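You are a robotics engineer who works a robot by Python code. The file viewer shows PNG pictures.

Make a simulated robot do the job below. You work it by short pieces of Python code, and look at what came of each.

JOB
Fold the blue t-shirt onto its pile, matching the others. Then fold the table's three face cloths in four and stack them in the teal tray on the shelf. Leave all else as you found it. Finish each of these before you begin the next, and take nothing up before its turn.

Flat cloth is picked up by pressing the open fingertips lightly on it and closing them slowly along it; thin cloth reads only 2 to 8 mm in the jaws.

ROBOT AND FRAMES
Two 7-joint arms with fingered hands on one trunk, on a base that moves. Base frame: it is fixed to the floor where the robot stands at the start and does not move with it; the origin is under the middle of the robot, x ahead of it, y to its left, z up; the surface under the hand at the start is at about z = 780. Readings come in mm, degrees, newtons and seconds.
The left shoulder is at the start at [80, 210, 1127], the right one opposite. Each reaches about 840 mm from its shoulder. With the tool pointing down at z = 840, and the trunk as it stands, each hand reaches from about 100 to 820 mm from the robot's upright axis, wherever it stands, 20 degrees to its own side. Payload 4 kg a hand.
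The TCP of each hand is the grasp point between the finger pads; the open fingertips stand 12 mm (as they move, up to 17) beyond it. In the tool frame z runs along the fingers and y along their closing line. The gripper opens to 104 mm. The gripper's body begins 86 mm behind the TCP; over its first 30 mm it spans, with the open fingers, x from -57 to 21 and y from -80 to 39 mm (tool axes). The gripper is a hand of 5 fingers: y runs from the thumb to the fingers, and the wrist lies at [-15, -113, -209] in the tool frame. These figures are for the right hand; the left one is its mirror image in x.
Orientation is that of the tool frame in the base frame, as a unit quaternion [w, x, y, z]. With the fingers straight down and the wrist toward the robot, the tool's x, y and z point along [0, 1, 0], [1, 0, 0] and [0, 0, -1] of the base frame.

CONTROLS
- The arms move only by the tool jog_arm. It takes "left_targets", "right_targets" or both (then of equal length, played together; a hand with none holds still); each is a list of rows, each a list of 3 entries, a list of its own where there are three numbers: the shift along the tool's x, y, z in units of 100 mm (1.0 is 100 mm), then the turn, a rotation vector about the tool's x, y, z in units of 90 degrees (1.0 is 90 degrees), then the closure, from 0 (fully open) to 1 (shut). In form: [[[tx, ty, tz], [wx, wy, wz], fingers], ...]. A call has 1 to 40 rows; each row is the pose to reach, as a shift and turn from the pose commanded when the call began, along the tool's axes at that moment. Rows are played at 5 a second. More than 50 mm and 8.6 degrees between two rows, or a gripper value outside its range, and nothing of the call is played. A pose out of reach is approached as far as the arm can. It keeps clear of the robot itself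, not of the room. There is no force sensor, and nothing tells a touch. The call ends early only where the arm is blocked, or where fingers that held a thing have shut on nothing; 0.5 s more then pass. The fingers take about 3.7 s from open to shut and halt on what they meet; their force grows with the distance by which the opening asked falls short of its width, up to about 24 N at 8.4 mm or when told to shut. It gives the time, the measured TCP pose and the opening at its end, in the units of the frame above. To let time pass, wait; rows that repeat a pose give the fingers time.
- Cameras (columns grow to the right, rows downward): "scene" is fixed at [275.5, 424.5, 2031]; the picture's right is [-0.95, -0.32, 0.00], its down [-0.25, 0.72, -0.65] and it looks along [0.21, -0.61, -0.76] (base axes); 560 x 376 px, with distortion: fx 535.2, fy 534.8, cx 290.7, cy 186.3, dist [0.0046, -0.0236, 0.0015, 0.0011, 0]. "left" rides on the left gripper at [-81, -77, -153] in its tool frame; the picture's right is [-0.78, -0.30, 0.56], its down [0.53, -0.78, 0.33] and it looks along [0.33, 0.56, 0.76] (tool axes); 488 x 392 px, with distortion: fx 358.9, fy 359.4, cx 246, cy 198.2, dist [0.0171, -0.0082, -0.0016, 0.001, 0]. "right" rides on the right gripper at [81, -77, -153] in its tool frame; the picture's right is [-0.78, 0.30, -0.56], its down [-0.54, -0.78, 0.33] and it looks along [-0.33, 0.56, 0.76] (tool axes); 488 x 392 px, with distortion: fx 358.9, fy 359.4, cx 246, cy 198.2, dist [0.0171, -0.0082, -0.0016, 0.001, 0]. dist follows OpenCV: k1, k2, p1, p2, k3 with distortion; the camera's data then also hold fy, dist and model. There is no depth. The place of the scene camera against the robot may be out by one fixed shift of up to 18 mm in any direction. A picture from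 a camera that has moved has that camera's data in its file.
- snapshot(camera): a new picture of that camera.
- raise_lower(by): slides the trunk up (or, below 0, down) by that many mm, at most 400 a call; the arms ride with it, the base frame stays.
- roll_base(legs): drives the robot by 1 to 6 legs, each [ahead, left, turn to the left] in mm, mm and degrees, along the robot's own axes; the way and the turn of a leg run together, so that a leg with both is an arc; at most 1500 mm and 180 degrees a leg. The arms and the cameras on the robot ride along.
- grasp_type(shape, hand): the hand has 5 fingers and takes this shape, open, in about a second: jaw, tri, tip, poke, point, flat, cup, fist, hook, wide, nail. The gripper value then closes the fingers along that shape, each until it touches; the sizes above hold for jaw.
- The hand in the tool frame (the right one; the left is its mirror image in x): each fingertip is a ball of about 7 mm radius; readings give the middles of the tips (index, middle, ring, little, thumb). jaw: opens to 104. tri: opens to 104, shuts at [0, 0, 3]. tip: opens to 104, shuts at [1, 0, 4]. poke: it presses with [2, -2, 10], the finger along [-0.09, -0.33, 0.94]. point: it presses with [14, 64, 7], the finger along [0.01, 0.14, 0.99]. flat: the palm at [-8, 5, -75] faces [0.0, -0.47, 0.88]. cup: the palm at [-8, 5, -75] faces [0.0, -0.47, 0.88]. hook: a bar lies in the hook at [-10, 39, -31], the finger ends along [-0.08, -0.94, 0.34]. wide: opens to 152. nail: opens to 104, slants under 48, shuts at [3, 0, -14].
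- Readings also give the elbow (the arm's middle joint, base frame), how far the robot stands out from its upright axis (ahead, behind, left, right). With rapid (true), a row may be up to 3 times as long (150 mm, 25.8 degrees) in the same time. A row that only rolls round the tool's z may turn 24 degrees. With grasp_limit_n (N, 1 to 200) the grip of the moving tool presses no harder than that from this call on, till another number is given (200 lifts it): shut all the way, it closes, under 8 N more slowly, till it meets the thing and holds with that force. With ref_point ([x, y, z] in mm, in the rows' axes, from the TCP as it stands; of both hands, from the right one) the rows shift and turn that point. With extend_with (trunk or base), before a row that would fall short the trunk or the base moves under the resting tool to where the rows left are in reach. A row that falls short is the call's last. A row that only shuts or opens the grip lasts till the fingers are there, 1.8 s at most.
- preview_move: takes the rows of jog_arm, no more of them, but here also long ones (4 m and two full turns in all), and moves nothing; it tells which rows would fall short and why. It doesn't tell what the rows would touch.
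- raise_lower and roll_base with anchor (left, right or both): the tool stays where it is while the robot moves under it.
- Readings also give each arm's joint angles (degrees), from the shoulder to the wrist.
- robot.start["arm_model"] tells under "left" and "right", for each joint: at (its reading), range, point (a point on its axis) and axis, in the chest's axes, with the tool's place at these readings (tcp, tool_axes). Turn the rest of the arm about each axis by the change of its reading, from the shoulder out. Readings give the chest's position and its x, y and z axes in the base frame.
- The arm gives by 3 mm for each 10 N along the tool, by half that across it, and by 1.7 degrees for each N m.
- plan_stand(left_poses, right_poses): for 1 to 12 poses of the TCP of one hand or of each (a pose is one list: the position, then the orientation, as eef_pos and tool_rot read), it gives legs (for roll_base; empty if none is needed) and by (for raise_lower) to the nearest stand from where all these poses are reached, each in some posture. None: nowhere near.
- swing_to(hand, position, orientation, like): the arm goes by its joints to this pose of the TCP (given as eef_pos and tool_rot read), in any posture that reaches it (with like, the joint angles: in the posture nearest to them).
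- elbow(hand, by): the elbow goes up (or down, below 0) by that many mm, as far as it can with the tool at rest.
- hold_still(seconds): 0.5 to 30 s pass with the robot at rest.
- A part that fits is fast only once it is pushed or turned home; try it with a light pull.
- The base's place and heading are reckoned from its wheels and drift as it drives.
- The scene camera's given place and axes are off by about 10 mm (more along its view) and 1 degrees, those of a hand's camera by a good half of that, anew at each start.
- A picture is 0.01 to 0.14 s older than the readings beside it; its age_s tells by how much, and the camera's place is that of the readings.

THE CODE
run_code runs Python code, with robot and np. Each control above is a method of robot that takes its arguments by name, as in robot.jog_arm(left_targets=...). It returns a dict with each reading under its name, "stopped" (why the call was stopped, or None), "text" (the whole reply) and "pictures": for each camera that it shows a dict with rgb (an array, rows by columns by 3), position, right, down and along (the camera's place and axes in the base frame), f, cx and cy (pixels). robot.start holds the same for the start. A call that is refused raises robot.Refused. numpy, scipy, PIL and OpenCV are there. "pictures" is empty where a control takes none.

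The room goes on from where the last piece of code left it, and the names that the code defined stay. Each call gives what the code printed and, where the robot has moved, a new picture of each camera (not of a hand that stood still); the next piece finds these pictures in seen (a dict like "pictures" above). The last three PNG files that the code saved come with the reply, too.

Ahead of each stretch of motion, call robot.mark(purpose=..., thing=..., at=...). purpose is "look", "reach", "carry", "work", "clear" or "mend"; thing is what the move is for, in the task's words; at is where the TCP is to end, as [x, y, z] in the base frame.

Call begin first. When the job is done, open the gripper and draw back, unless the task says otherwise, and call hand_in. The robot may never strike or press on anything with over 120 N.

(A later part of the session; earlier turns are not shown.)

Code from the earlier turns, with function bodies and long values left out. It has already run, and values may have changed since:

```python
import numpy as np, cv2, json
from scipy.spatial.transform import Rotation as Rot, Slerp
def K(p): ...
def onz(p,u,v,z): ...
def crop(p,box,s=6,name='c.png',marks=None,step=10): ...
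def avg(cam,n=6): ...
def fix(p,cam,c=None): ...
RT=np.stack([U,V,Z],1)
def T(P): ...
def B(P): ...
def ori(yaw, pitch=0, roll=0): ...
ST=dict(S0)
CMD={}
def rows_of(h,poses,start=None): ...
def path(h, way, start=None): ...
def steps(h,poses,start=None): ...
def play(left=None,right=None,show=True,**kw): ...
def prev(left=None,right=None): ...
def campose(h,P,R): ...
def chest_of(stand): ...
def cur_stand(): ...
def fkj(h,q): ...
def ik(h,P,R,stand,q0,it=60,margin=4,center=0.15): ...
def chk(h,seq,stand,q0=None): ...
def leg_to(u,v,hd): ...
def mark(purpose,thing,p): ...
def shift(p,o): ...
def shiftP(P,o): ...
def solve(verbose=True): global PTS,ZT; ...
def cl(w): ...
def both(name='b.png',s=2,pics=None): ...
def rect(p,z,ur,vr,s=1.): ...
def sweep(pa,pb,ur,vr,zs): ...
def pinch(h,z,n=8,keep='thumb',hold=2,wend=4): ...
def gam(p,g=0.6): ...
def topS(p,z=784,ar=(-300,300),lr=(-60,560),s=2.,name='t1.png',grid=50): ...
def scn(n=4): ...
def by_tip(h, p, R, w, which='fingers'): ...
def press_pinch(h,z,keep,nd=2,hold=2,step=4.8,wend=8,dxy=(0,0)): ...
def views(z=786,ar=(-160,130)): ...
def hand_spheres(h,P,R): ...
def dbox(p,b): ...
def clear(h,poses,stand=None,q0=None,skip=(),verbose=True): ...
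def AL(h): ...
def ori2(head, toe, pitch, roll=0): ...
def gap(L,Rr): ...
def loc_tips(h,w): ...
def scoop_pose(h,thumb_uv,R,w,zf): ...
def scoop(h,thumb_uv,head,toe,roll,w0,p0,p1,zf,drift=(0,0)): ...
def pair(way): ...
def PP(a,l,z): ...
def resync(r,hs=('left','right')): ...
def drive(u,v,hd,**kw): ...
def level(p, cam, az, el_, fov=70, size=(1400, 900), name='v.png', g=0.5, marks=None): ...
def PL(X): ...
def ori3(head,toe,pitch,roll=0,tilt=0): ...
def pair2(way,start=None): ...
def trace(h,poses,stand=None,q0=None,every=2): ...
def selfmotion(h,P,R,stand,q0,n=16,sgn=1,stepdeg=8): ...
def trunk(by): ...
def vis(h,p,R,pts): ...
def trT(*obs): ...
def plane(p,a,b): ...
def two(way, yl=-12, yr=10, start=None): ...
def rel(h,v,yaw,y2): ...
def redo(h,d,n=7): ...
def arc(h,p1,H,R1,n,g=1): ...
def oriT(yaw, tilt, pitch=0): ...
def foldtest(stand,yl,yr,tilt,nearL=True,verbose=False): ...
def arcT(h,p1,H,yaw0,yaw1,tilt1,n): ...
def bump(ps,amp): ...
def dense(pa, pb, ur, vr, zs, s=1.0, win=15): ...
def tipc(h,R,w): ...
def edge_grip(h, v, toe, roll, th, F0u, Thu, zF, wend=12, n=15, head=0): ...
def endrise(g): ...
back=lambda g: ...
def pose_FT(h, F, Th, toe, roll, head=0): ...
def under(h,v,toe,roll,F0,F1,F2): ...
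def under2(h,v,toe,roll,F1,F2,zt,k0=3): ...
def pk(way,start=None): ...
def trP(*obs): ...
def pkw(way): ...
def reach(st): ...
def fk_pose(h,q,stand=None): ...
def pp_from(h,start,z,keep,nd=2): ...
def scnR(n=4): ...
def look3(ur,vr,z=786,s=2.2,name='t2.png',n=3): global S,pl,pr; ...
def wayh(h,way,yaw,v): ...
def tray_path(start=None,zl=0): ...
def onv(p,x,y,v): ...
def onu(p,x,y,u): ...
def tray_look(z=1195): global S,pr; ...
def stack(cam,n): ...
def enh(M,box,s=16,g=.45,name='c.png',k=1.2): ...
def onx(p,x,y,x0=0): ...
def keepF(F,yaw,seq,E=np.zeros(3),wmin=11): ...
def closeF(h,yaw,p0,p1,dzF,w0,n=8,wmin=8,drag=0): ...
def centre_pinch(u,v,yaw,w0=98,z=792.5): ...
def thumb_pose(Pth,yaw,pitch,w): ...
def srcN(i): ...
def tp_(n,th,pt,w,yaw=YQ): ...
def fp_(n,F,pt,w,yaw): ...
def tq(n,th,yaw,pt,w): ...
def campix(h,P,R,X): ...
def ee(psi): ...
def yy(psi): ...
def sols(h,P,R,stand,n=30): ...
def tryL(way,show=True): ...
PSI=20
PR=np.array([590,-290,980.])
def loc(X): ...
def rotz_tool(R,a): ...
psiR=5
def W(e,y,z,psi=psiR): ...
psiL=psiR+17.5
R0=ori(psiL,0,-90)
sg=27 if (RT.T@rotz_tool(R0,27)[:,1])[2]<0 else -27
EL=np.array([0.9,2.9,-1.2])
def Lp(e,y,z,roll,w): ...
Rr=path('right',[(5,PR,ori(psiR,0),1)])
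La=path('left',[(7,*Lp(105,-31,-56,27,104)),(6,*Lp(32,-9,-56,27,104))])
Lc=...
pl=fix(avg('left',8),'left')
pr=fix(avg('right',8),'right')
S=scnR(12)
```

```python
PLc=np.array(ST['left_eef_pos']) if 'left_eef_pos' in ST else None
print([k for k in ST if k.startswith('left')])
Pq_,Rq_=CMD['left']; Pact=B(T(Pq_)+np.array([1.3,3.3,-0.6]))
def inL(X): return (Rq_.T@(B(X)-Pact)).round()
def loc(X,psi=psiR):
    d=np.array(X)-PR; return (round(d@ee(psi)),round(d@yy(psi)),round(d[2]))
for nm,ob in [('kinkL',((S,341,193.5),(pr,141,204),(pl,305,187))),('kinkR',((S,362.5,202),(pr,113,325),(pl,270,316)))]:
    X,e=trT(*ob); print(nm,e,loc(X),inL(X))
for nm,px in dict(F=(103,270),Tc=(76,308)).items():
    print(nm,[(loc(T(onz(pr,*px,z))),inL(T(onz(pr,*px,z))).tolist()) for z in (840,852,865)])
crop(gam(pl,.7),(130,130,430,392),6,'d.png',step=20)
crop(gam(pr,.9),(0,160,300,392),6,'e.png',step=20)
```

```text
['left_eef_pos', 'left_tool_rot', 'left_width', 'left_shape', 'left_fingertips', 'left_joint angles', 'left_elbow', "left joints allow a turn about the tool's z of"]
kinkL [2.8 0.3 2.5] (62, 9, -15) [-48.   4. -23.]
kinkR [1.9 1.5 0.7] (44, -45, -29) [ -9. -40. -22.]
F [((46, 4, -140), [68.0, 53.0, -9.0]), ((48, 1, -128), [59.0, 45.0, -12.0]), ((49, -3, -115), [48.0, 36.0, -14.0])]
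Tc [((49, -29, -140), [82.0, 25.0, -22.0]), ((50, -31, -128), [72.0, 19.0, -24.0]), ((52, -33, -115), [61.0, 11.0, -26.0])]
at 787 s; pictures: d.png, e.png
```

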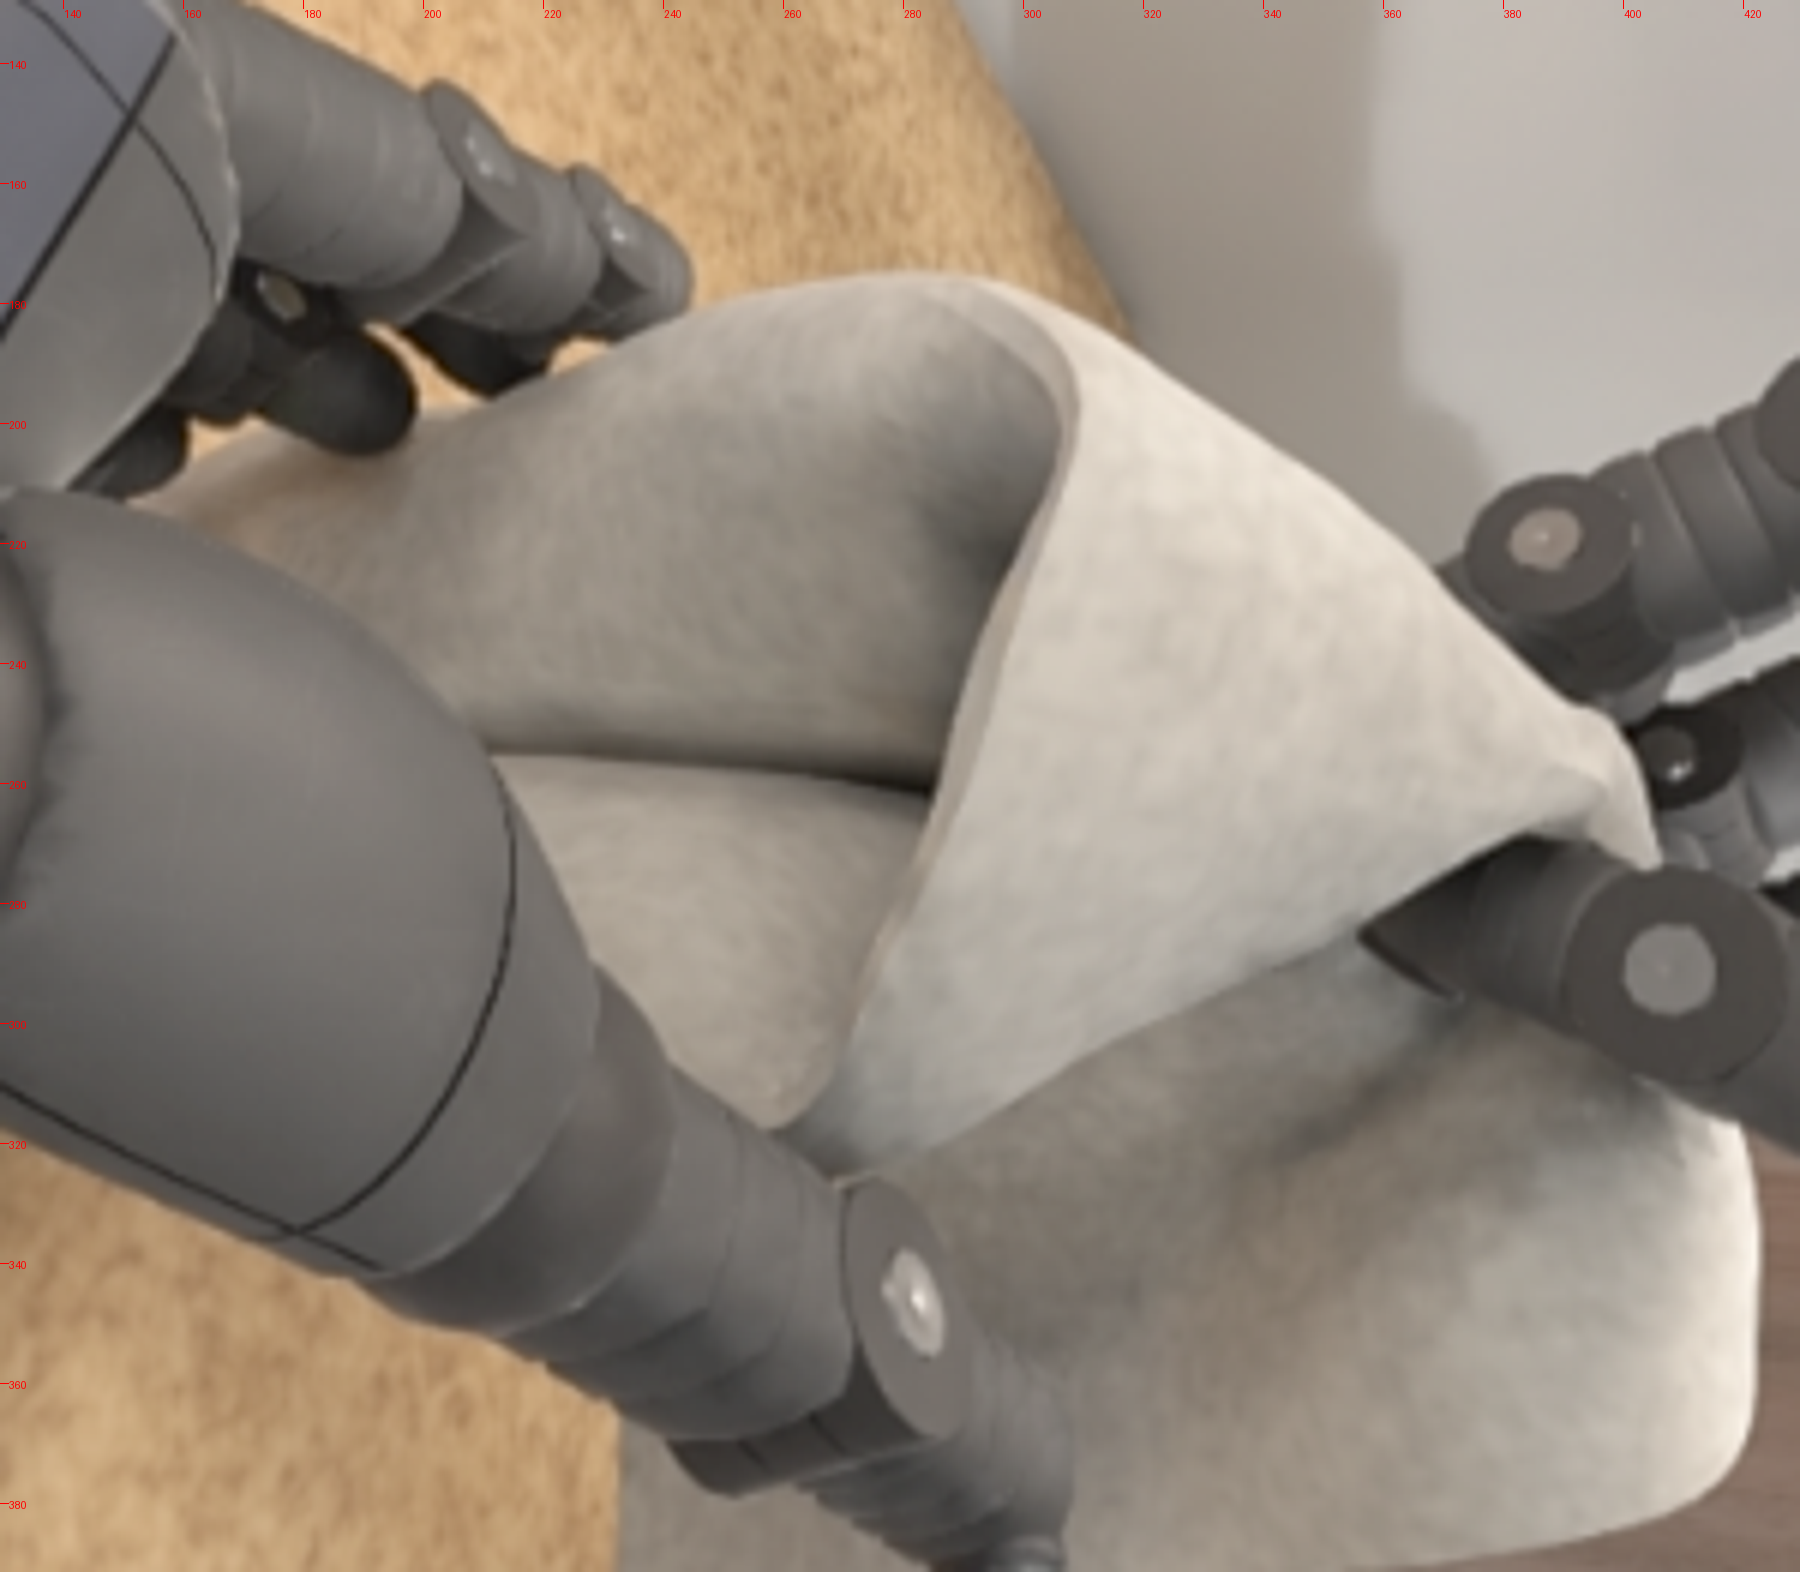

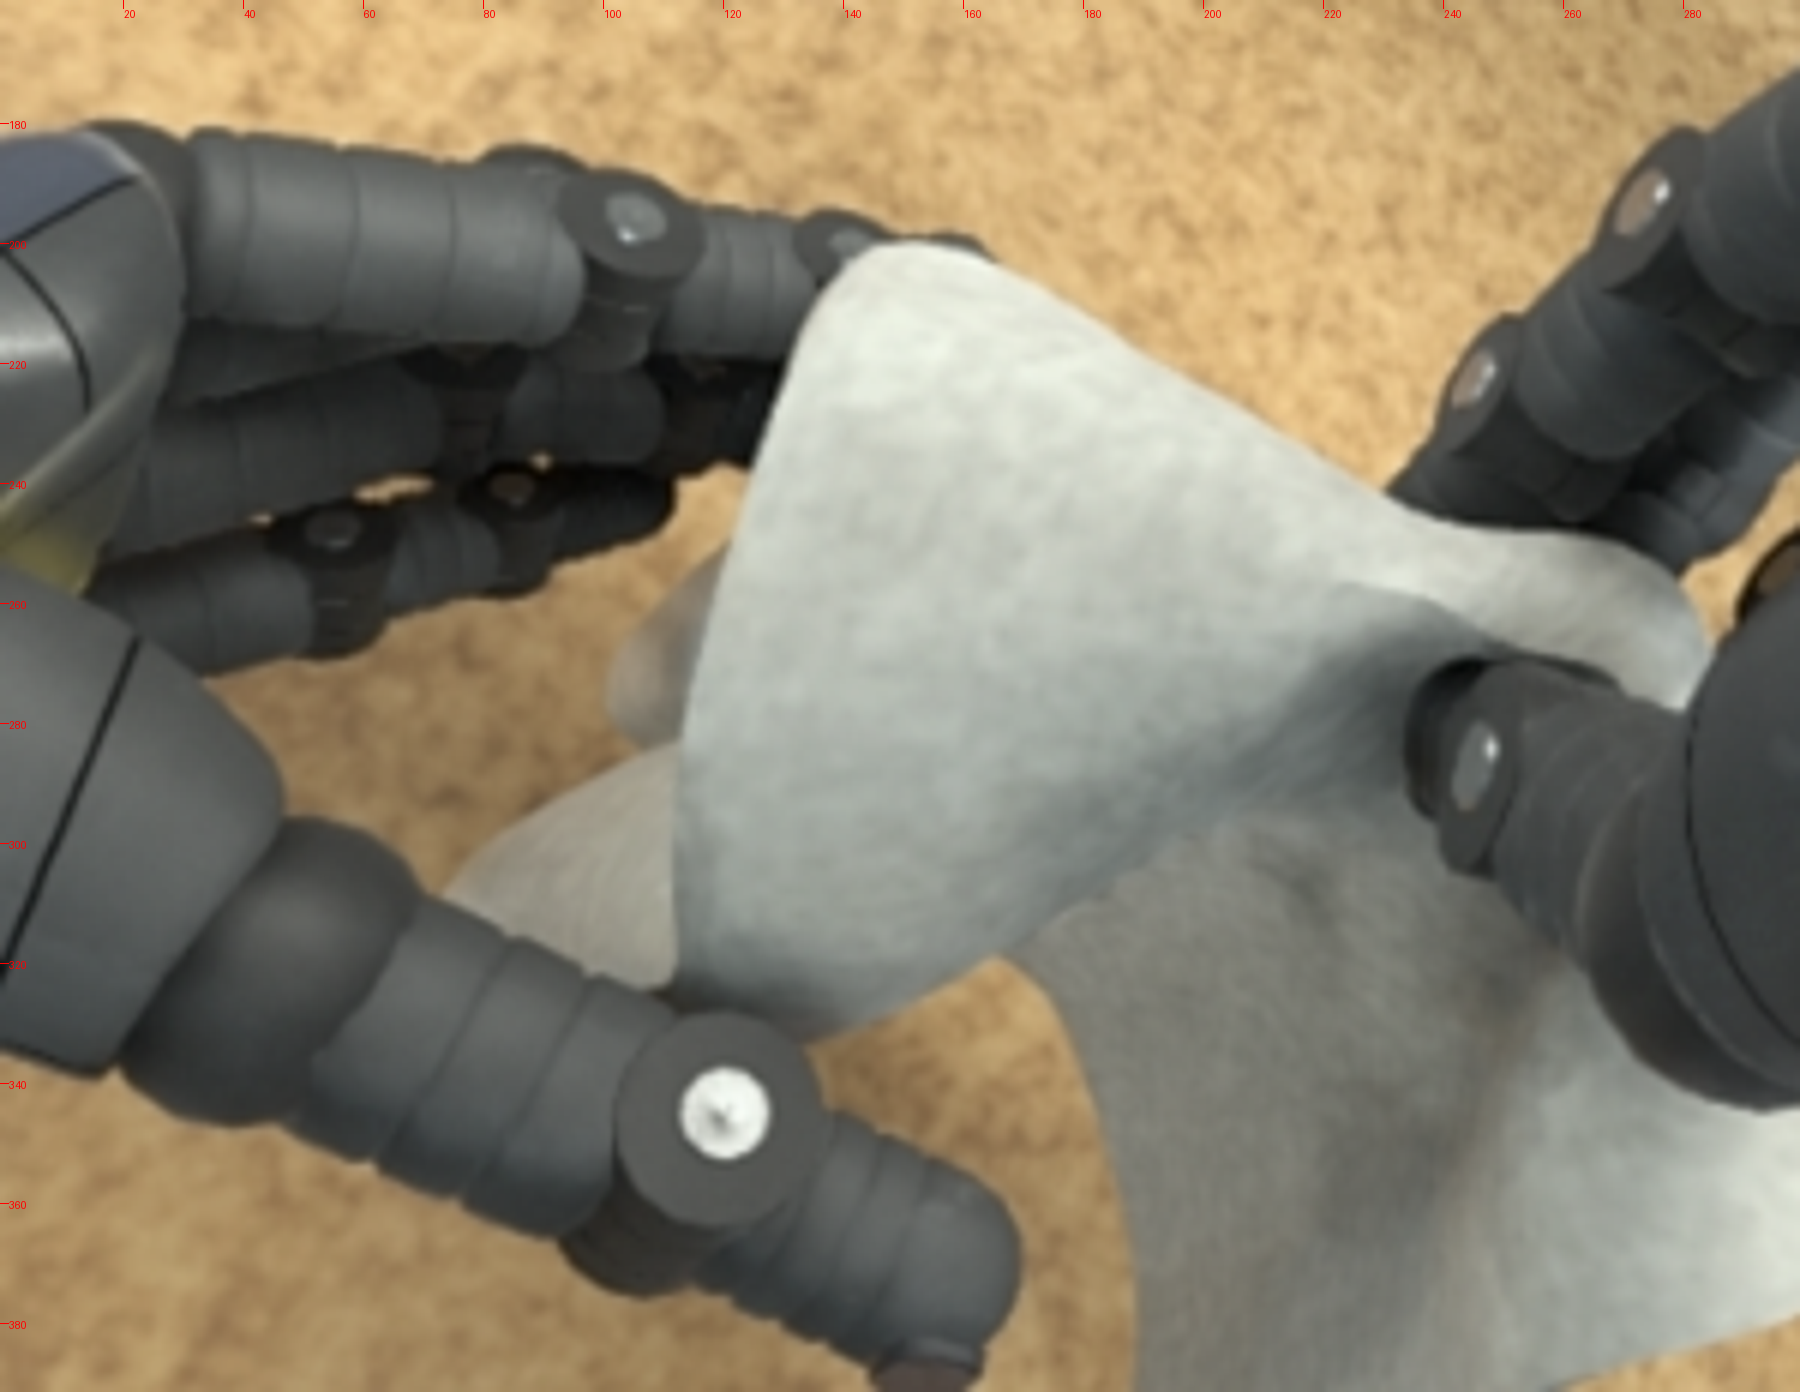

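```python
P0=T(CMD['left'][0]); Rn=CMD['left'][1]
yL=RT.T@Rn[:,1]; zL=RT.T@Rn[:,2]
piv=P0-50*yL-15*zL
def about(a,sh):
    Q=Rot.from_euler('z',a,degrees=True).as_matrix()
    return (piv+Q@(P0-piv)+sh, RT@Q@RT.T@Rn)
w1=about(12,12*yL); w2=about(10,24*yL); w3=about(-2,24*yL)
p=path('left',[(3,*w1,cl(104)),(2,*w2,cl(104)),(4,*w3,cl(104))])
print(steps('left',p),gap(p,[(*CMD['right'],1)]))
rr=prev(left=p)
if 'every row' in rr['text']:
    play(left=p)
    pl=fix(avg('left',8),'left'); pr=fix(avg('right',8),'right'); S=scnR(12)
    both('b.png',2,{'left':pl,'right':pr}); crop(gam(S,.9),(310,140,420,250),11,'e.png')
```

```text
(np.float64(7.3), np.float64(4.0)) (66, 0, 7, 7)
every row is in reach
left fingertips at the last pose, as now bent (base frame): [[507.0, -467.0, 895.0], [503.0, -467.0, 878.0], [497.0, -463.0, 862.0], [488.0, -444.0, 850.0], [403.0, -462.0, 941.0]]
t 790.2 stopped None base [  49. -307.] -0.4 chest z 1163.2
  left [ 598.3 -251.7  913.5] err [ 1.1  3.5 -0.8] 0.7 w 100.6 tip z [886.6 870.1 854.7 842.  933.5] elbow [ 247.  140. 1025.]
  right [ 590.  -289.8  980.1] err [0.  0.2 0.1] 0.3 w 4.2 tip z [969.6 969.5 973.1 985.4 972.5] elbow [ 413. -604. 1130.]
at 790 s; pictures: scene, left, b.png, e.png
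```

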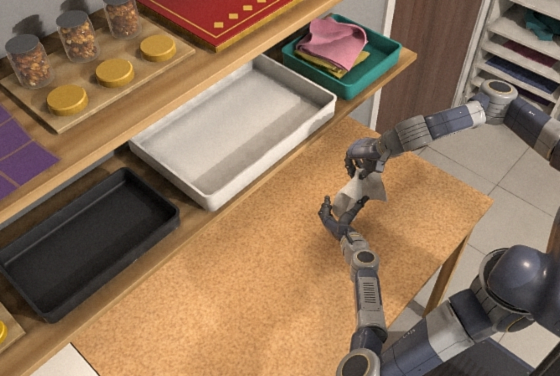

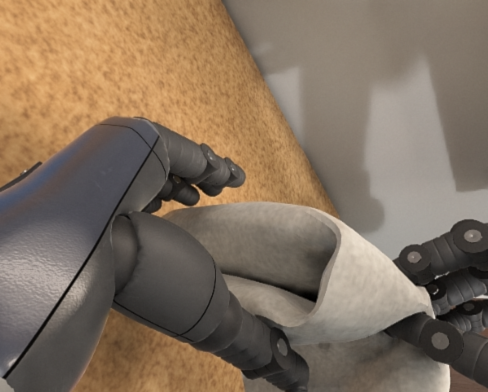

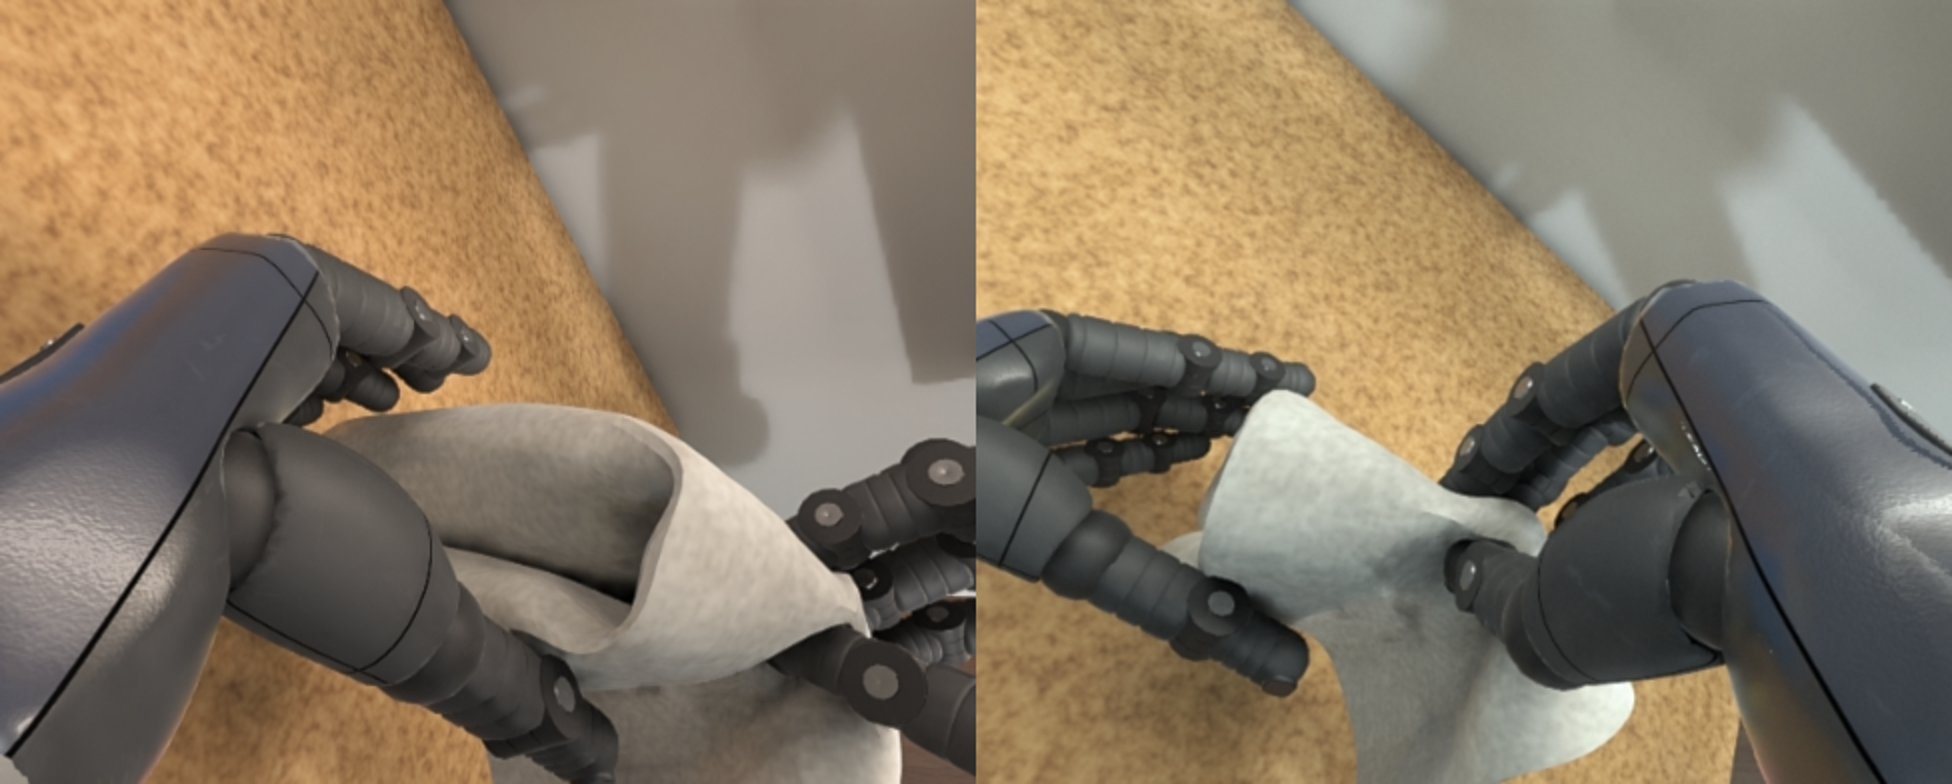

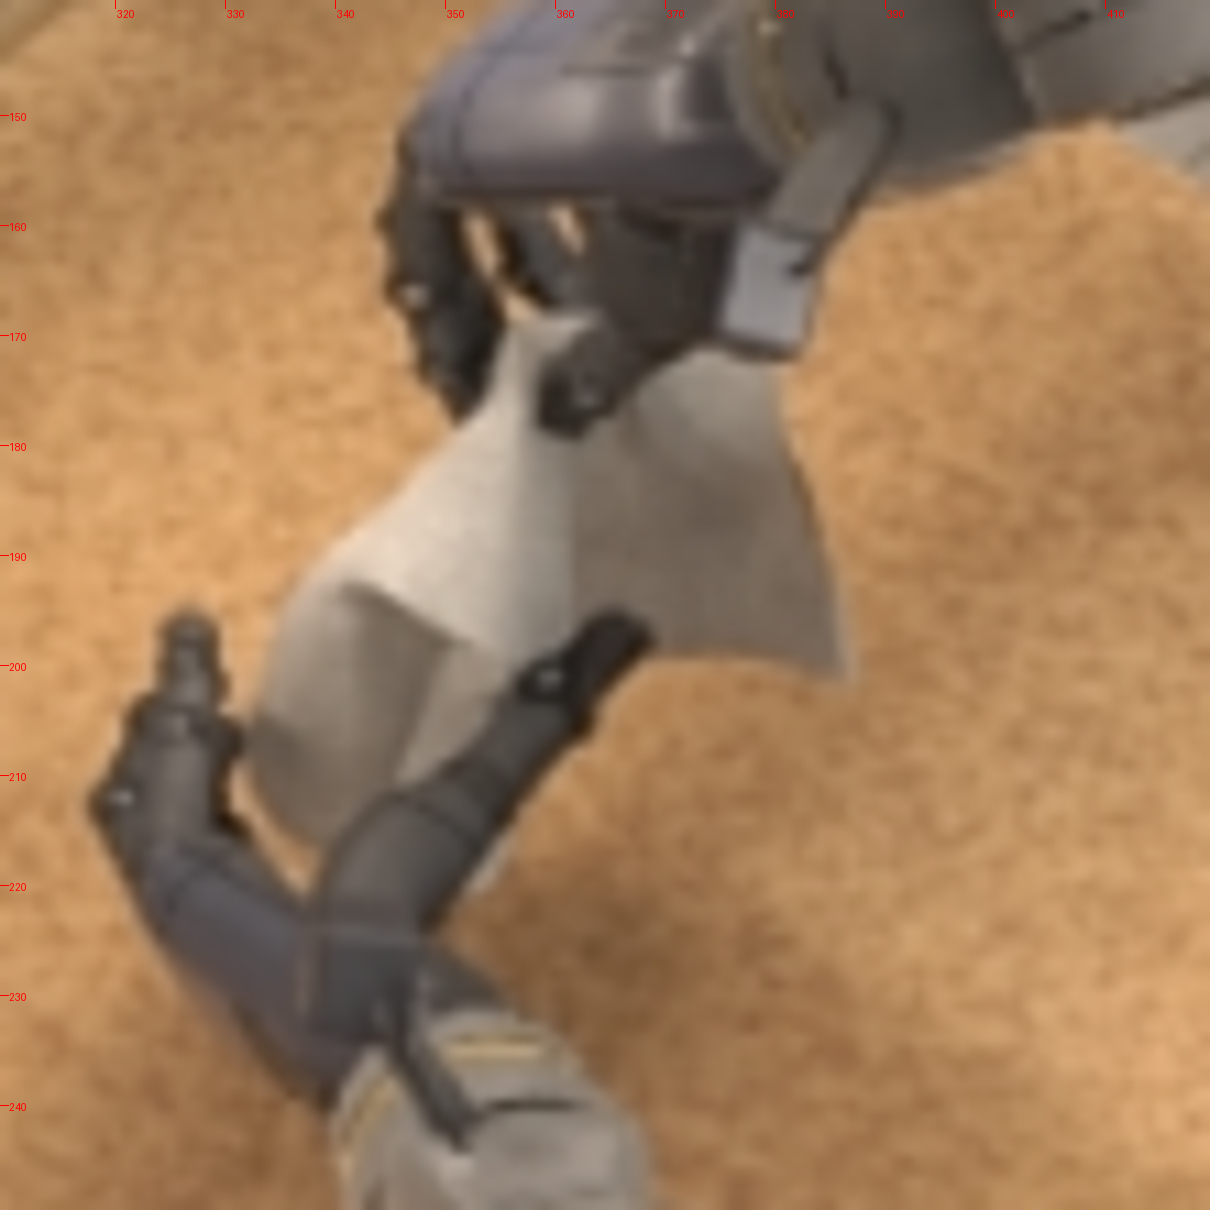

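```python
Pq_,Rq_=CMD['left']; Pact=B(T(Pq_)+np.array([1.1,3.5,-0.8]))
print(loc(T(Pact)))
for nm,ob in [('kinkL',((S,341,192.5),(pr,143,199),(pl,338,231))),('cornerF',((S,336,216),(pr,113,248))),('cornerT',((S,353,220),(pr,96,271))),('hoodR',((S,355,200),(pr,116,290),(pl,305,326)))]:
    X,e=trT(*ob); print(nm,e,loc(X),inL(X))
crop(gam(pl,.7),(130,150,440,392),6,'d.png',step=20)
crop(gam(pr,.9),(0,150,300,392),6,'e.png',step=20)
print(ST['left_fingertips'])
```

```text
(37, 12, -66)
kinkL [2.7 0.8 2.7] (64, 8, -9) [-53. -23. -26.]
cornerF [1.9 1.9] (48, 27, -145) [62. 52. -6.]
cornerT [10.5 10.5] (52, -17, -113) [ 52.   1. -22.]
hoodR [3.5 3.8 1.7] (52, -29, -23) [-23. -51. -26.]
[[-5.4, 54.5, 3.6], [11.3, 58.1, 3.4], [27.6, 60.0, 0.7], [43.2, 57.1, -19.0], [0.0, -59.5, 2.2]]
at 790 s; pictures: d.png, e.png
```

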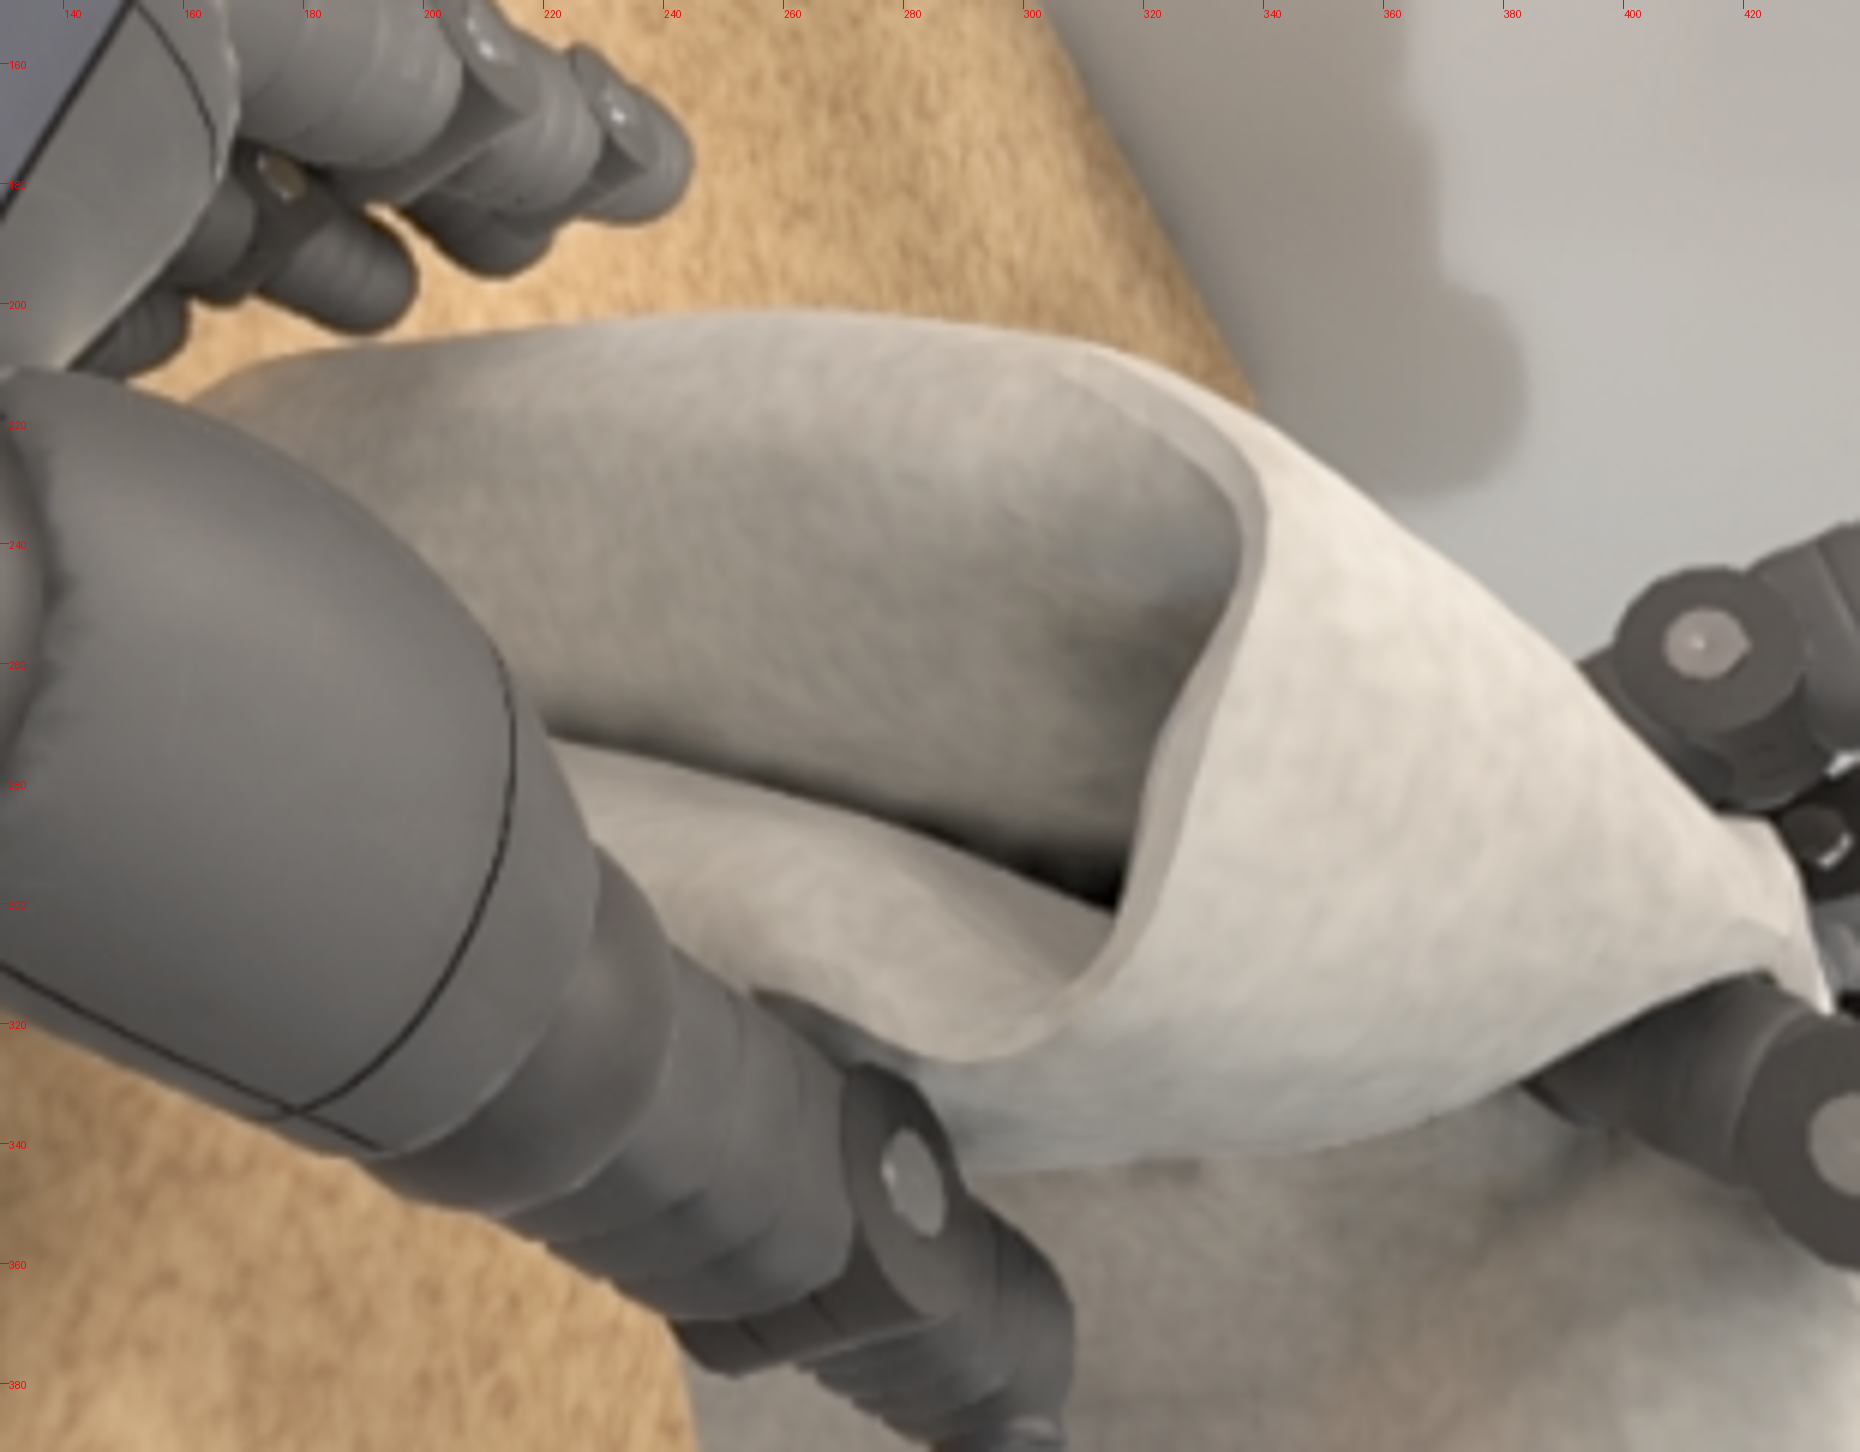

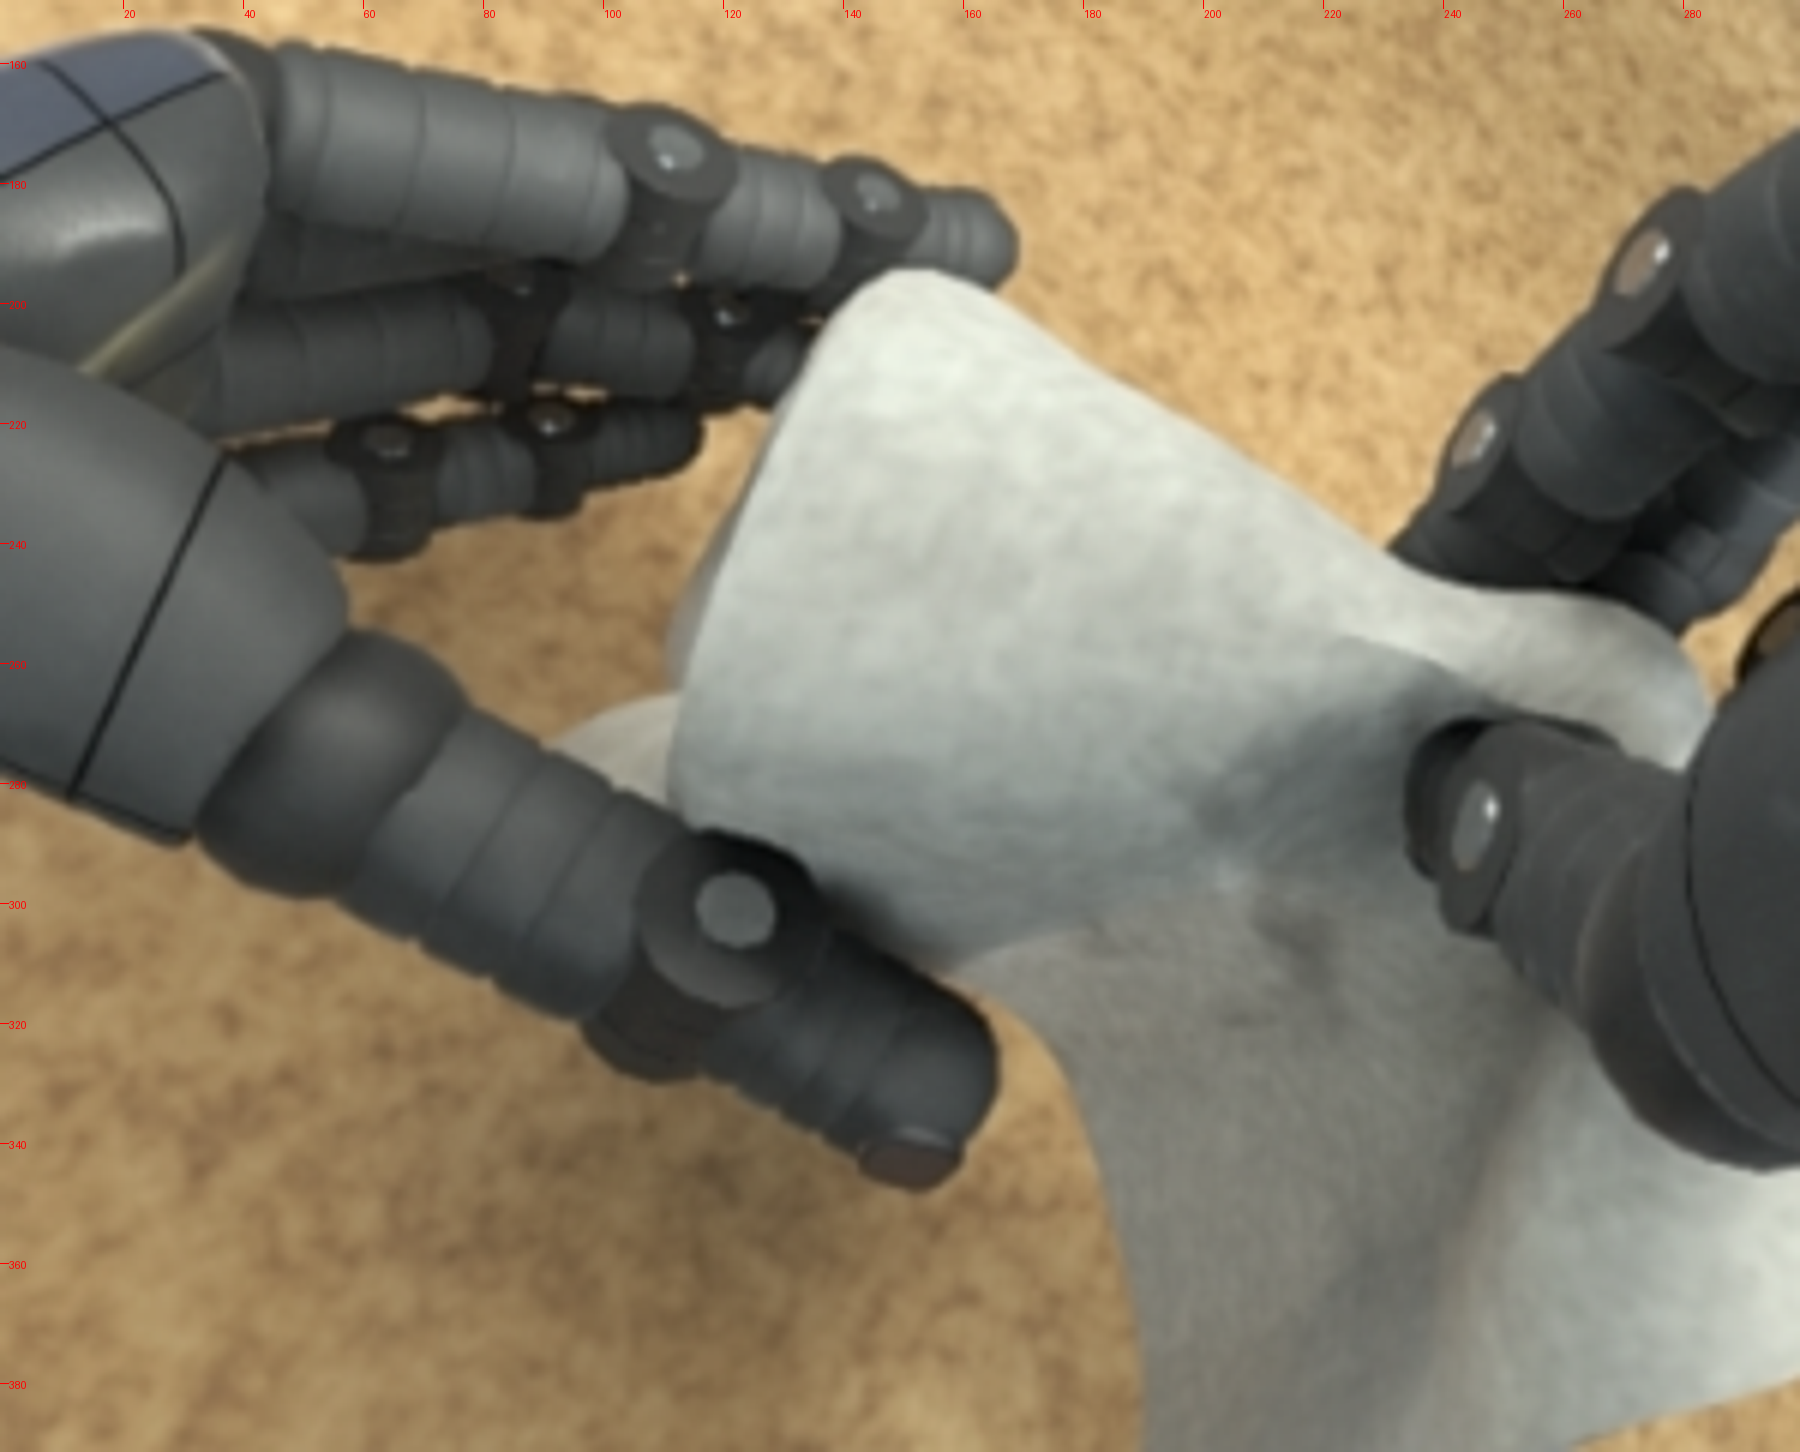

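```python
psiL=psiR+17.5-7
R0=ori(psiL,0,-90); EL=np.array([1.1,3.5,-0.8])
Lc=path('left',[(2,*Lp(31,11,-65.5,27,96)),(5,*Lp(30,4,-62,27,70)),(4,*Lp(29.5,-1,-60,27,50)),(8,*Lp(31,1,-66,12,10)),(2,*Lp(31,1,-66,8,0)),(2,*Lp(31,1,-66,8,0))])
print(steps('left',Lc),gap(Lc,[(*CMD['right'],1)]))
rr=prev(left=Lc)
if 'every row' in rr['text']:
    mark('reach','white face cloth',W(31,1,-66))
    play(left=Lc)
    pl=fix(avg('left',8),'left'); pr=fix(avg('right',8),'right'); S=scnR(12)
    both('b.png',2,{'left':pl,'right':pr}); crop(gam(S,.9),(310,140,420,250),11,'e.png'); print(ST['left_fingertips'])
```

```text
(np.float64(3.4), np.float64(2.5)) (70, 8, 7, 7)
every row is in reach
left fingertips at the last pose, as now bent (base frame): [[498.0, -475.0, 913.0], [500.0, -475.0, 896.0], [500.0, -471.0, 879.0], [497.0, -452.0, 864.0], [385.0, -460.0, 923.0]]
t 796.2 stopped None base [  49. -307.] -0.4 chest z 1163.2
  left [ 588.6 -259.4  913.7] err [ 1.4  3.1 -1.1] 0.6 w 13.3 tip z [910.7 893.6 877.7 863.8 910.8] elbow [169.  76. 922.]
  right [ 590.  -290.   979.7] err [-0.   0.  -0.3] 0.3 w 4.2 tip z [969.2 969.1 972.7 985.  972.1] elbow [ 413. -604. 1130.]
[[-6.2, 15.0, 4.7], [11.1, 14.5, 3.0], [27.9, 9.6, 1.1], [41.6, 12.3, -11.9], [-3.2, -6.4, 0.9]]
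at 796 s; pictures: scene, left, b.png, e.png
```

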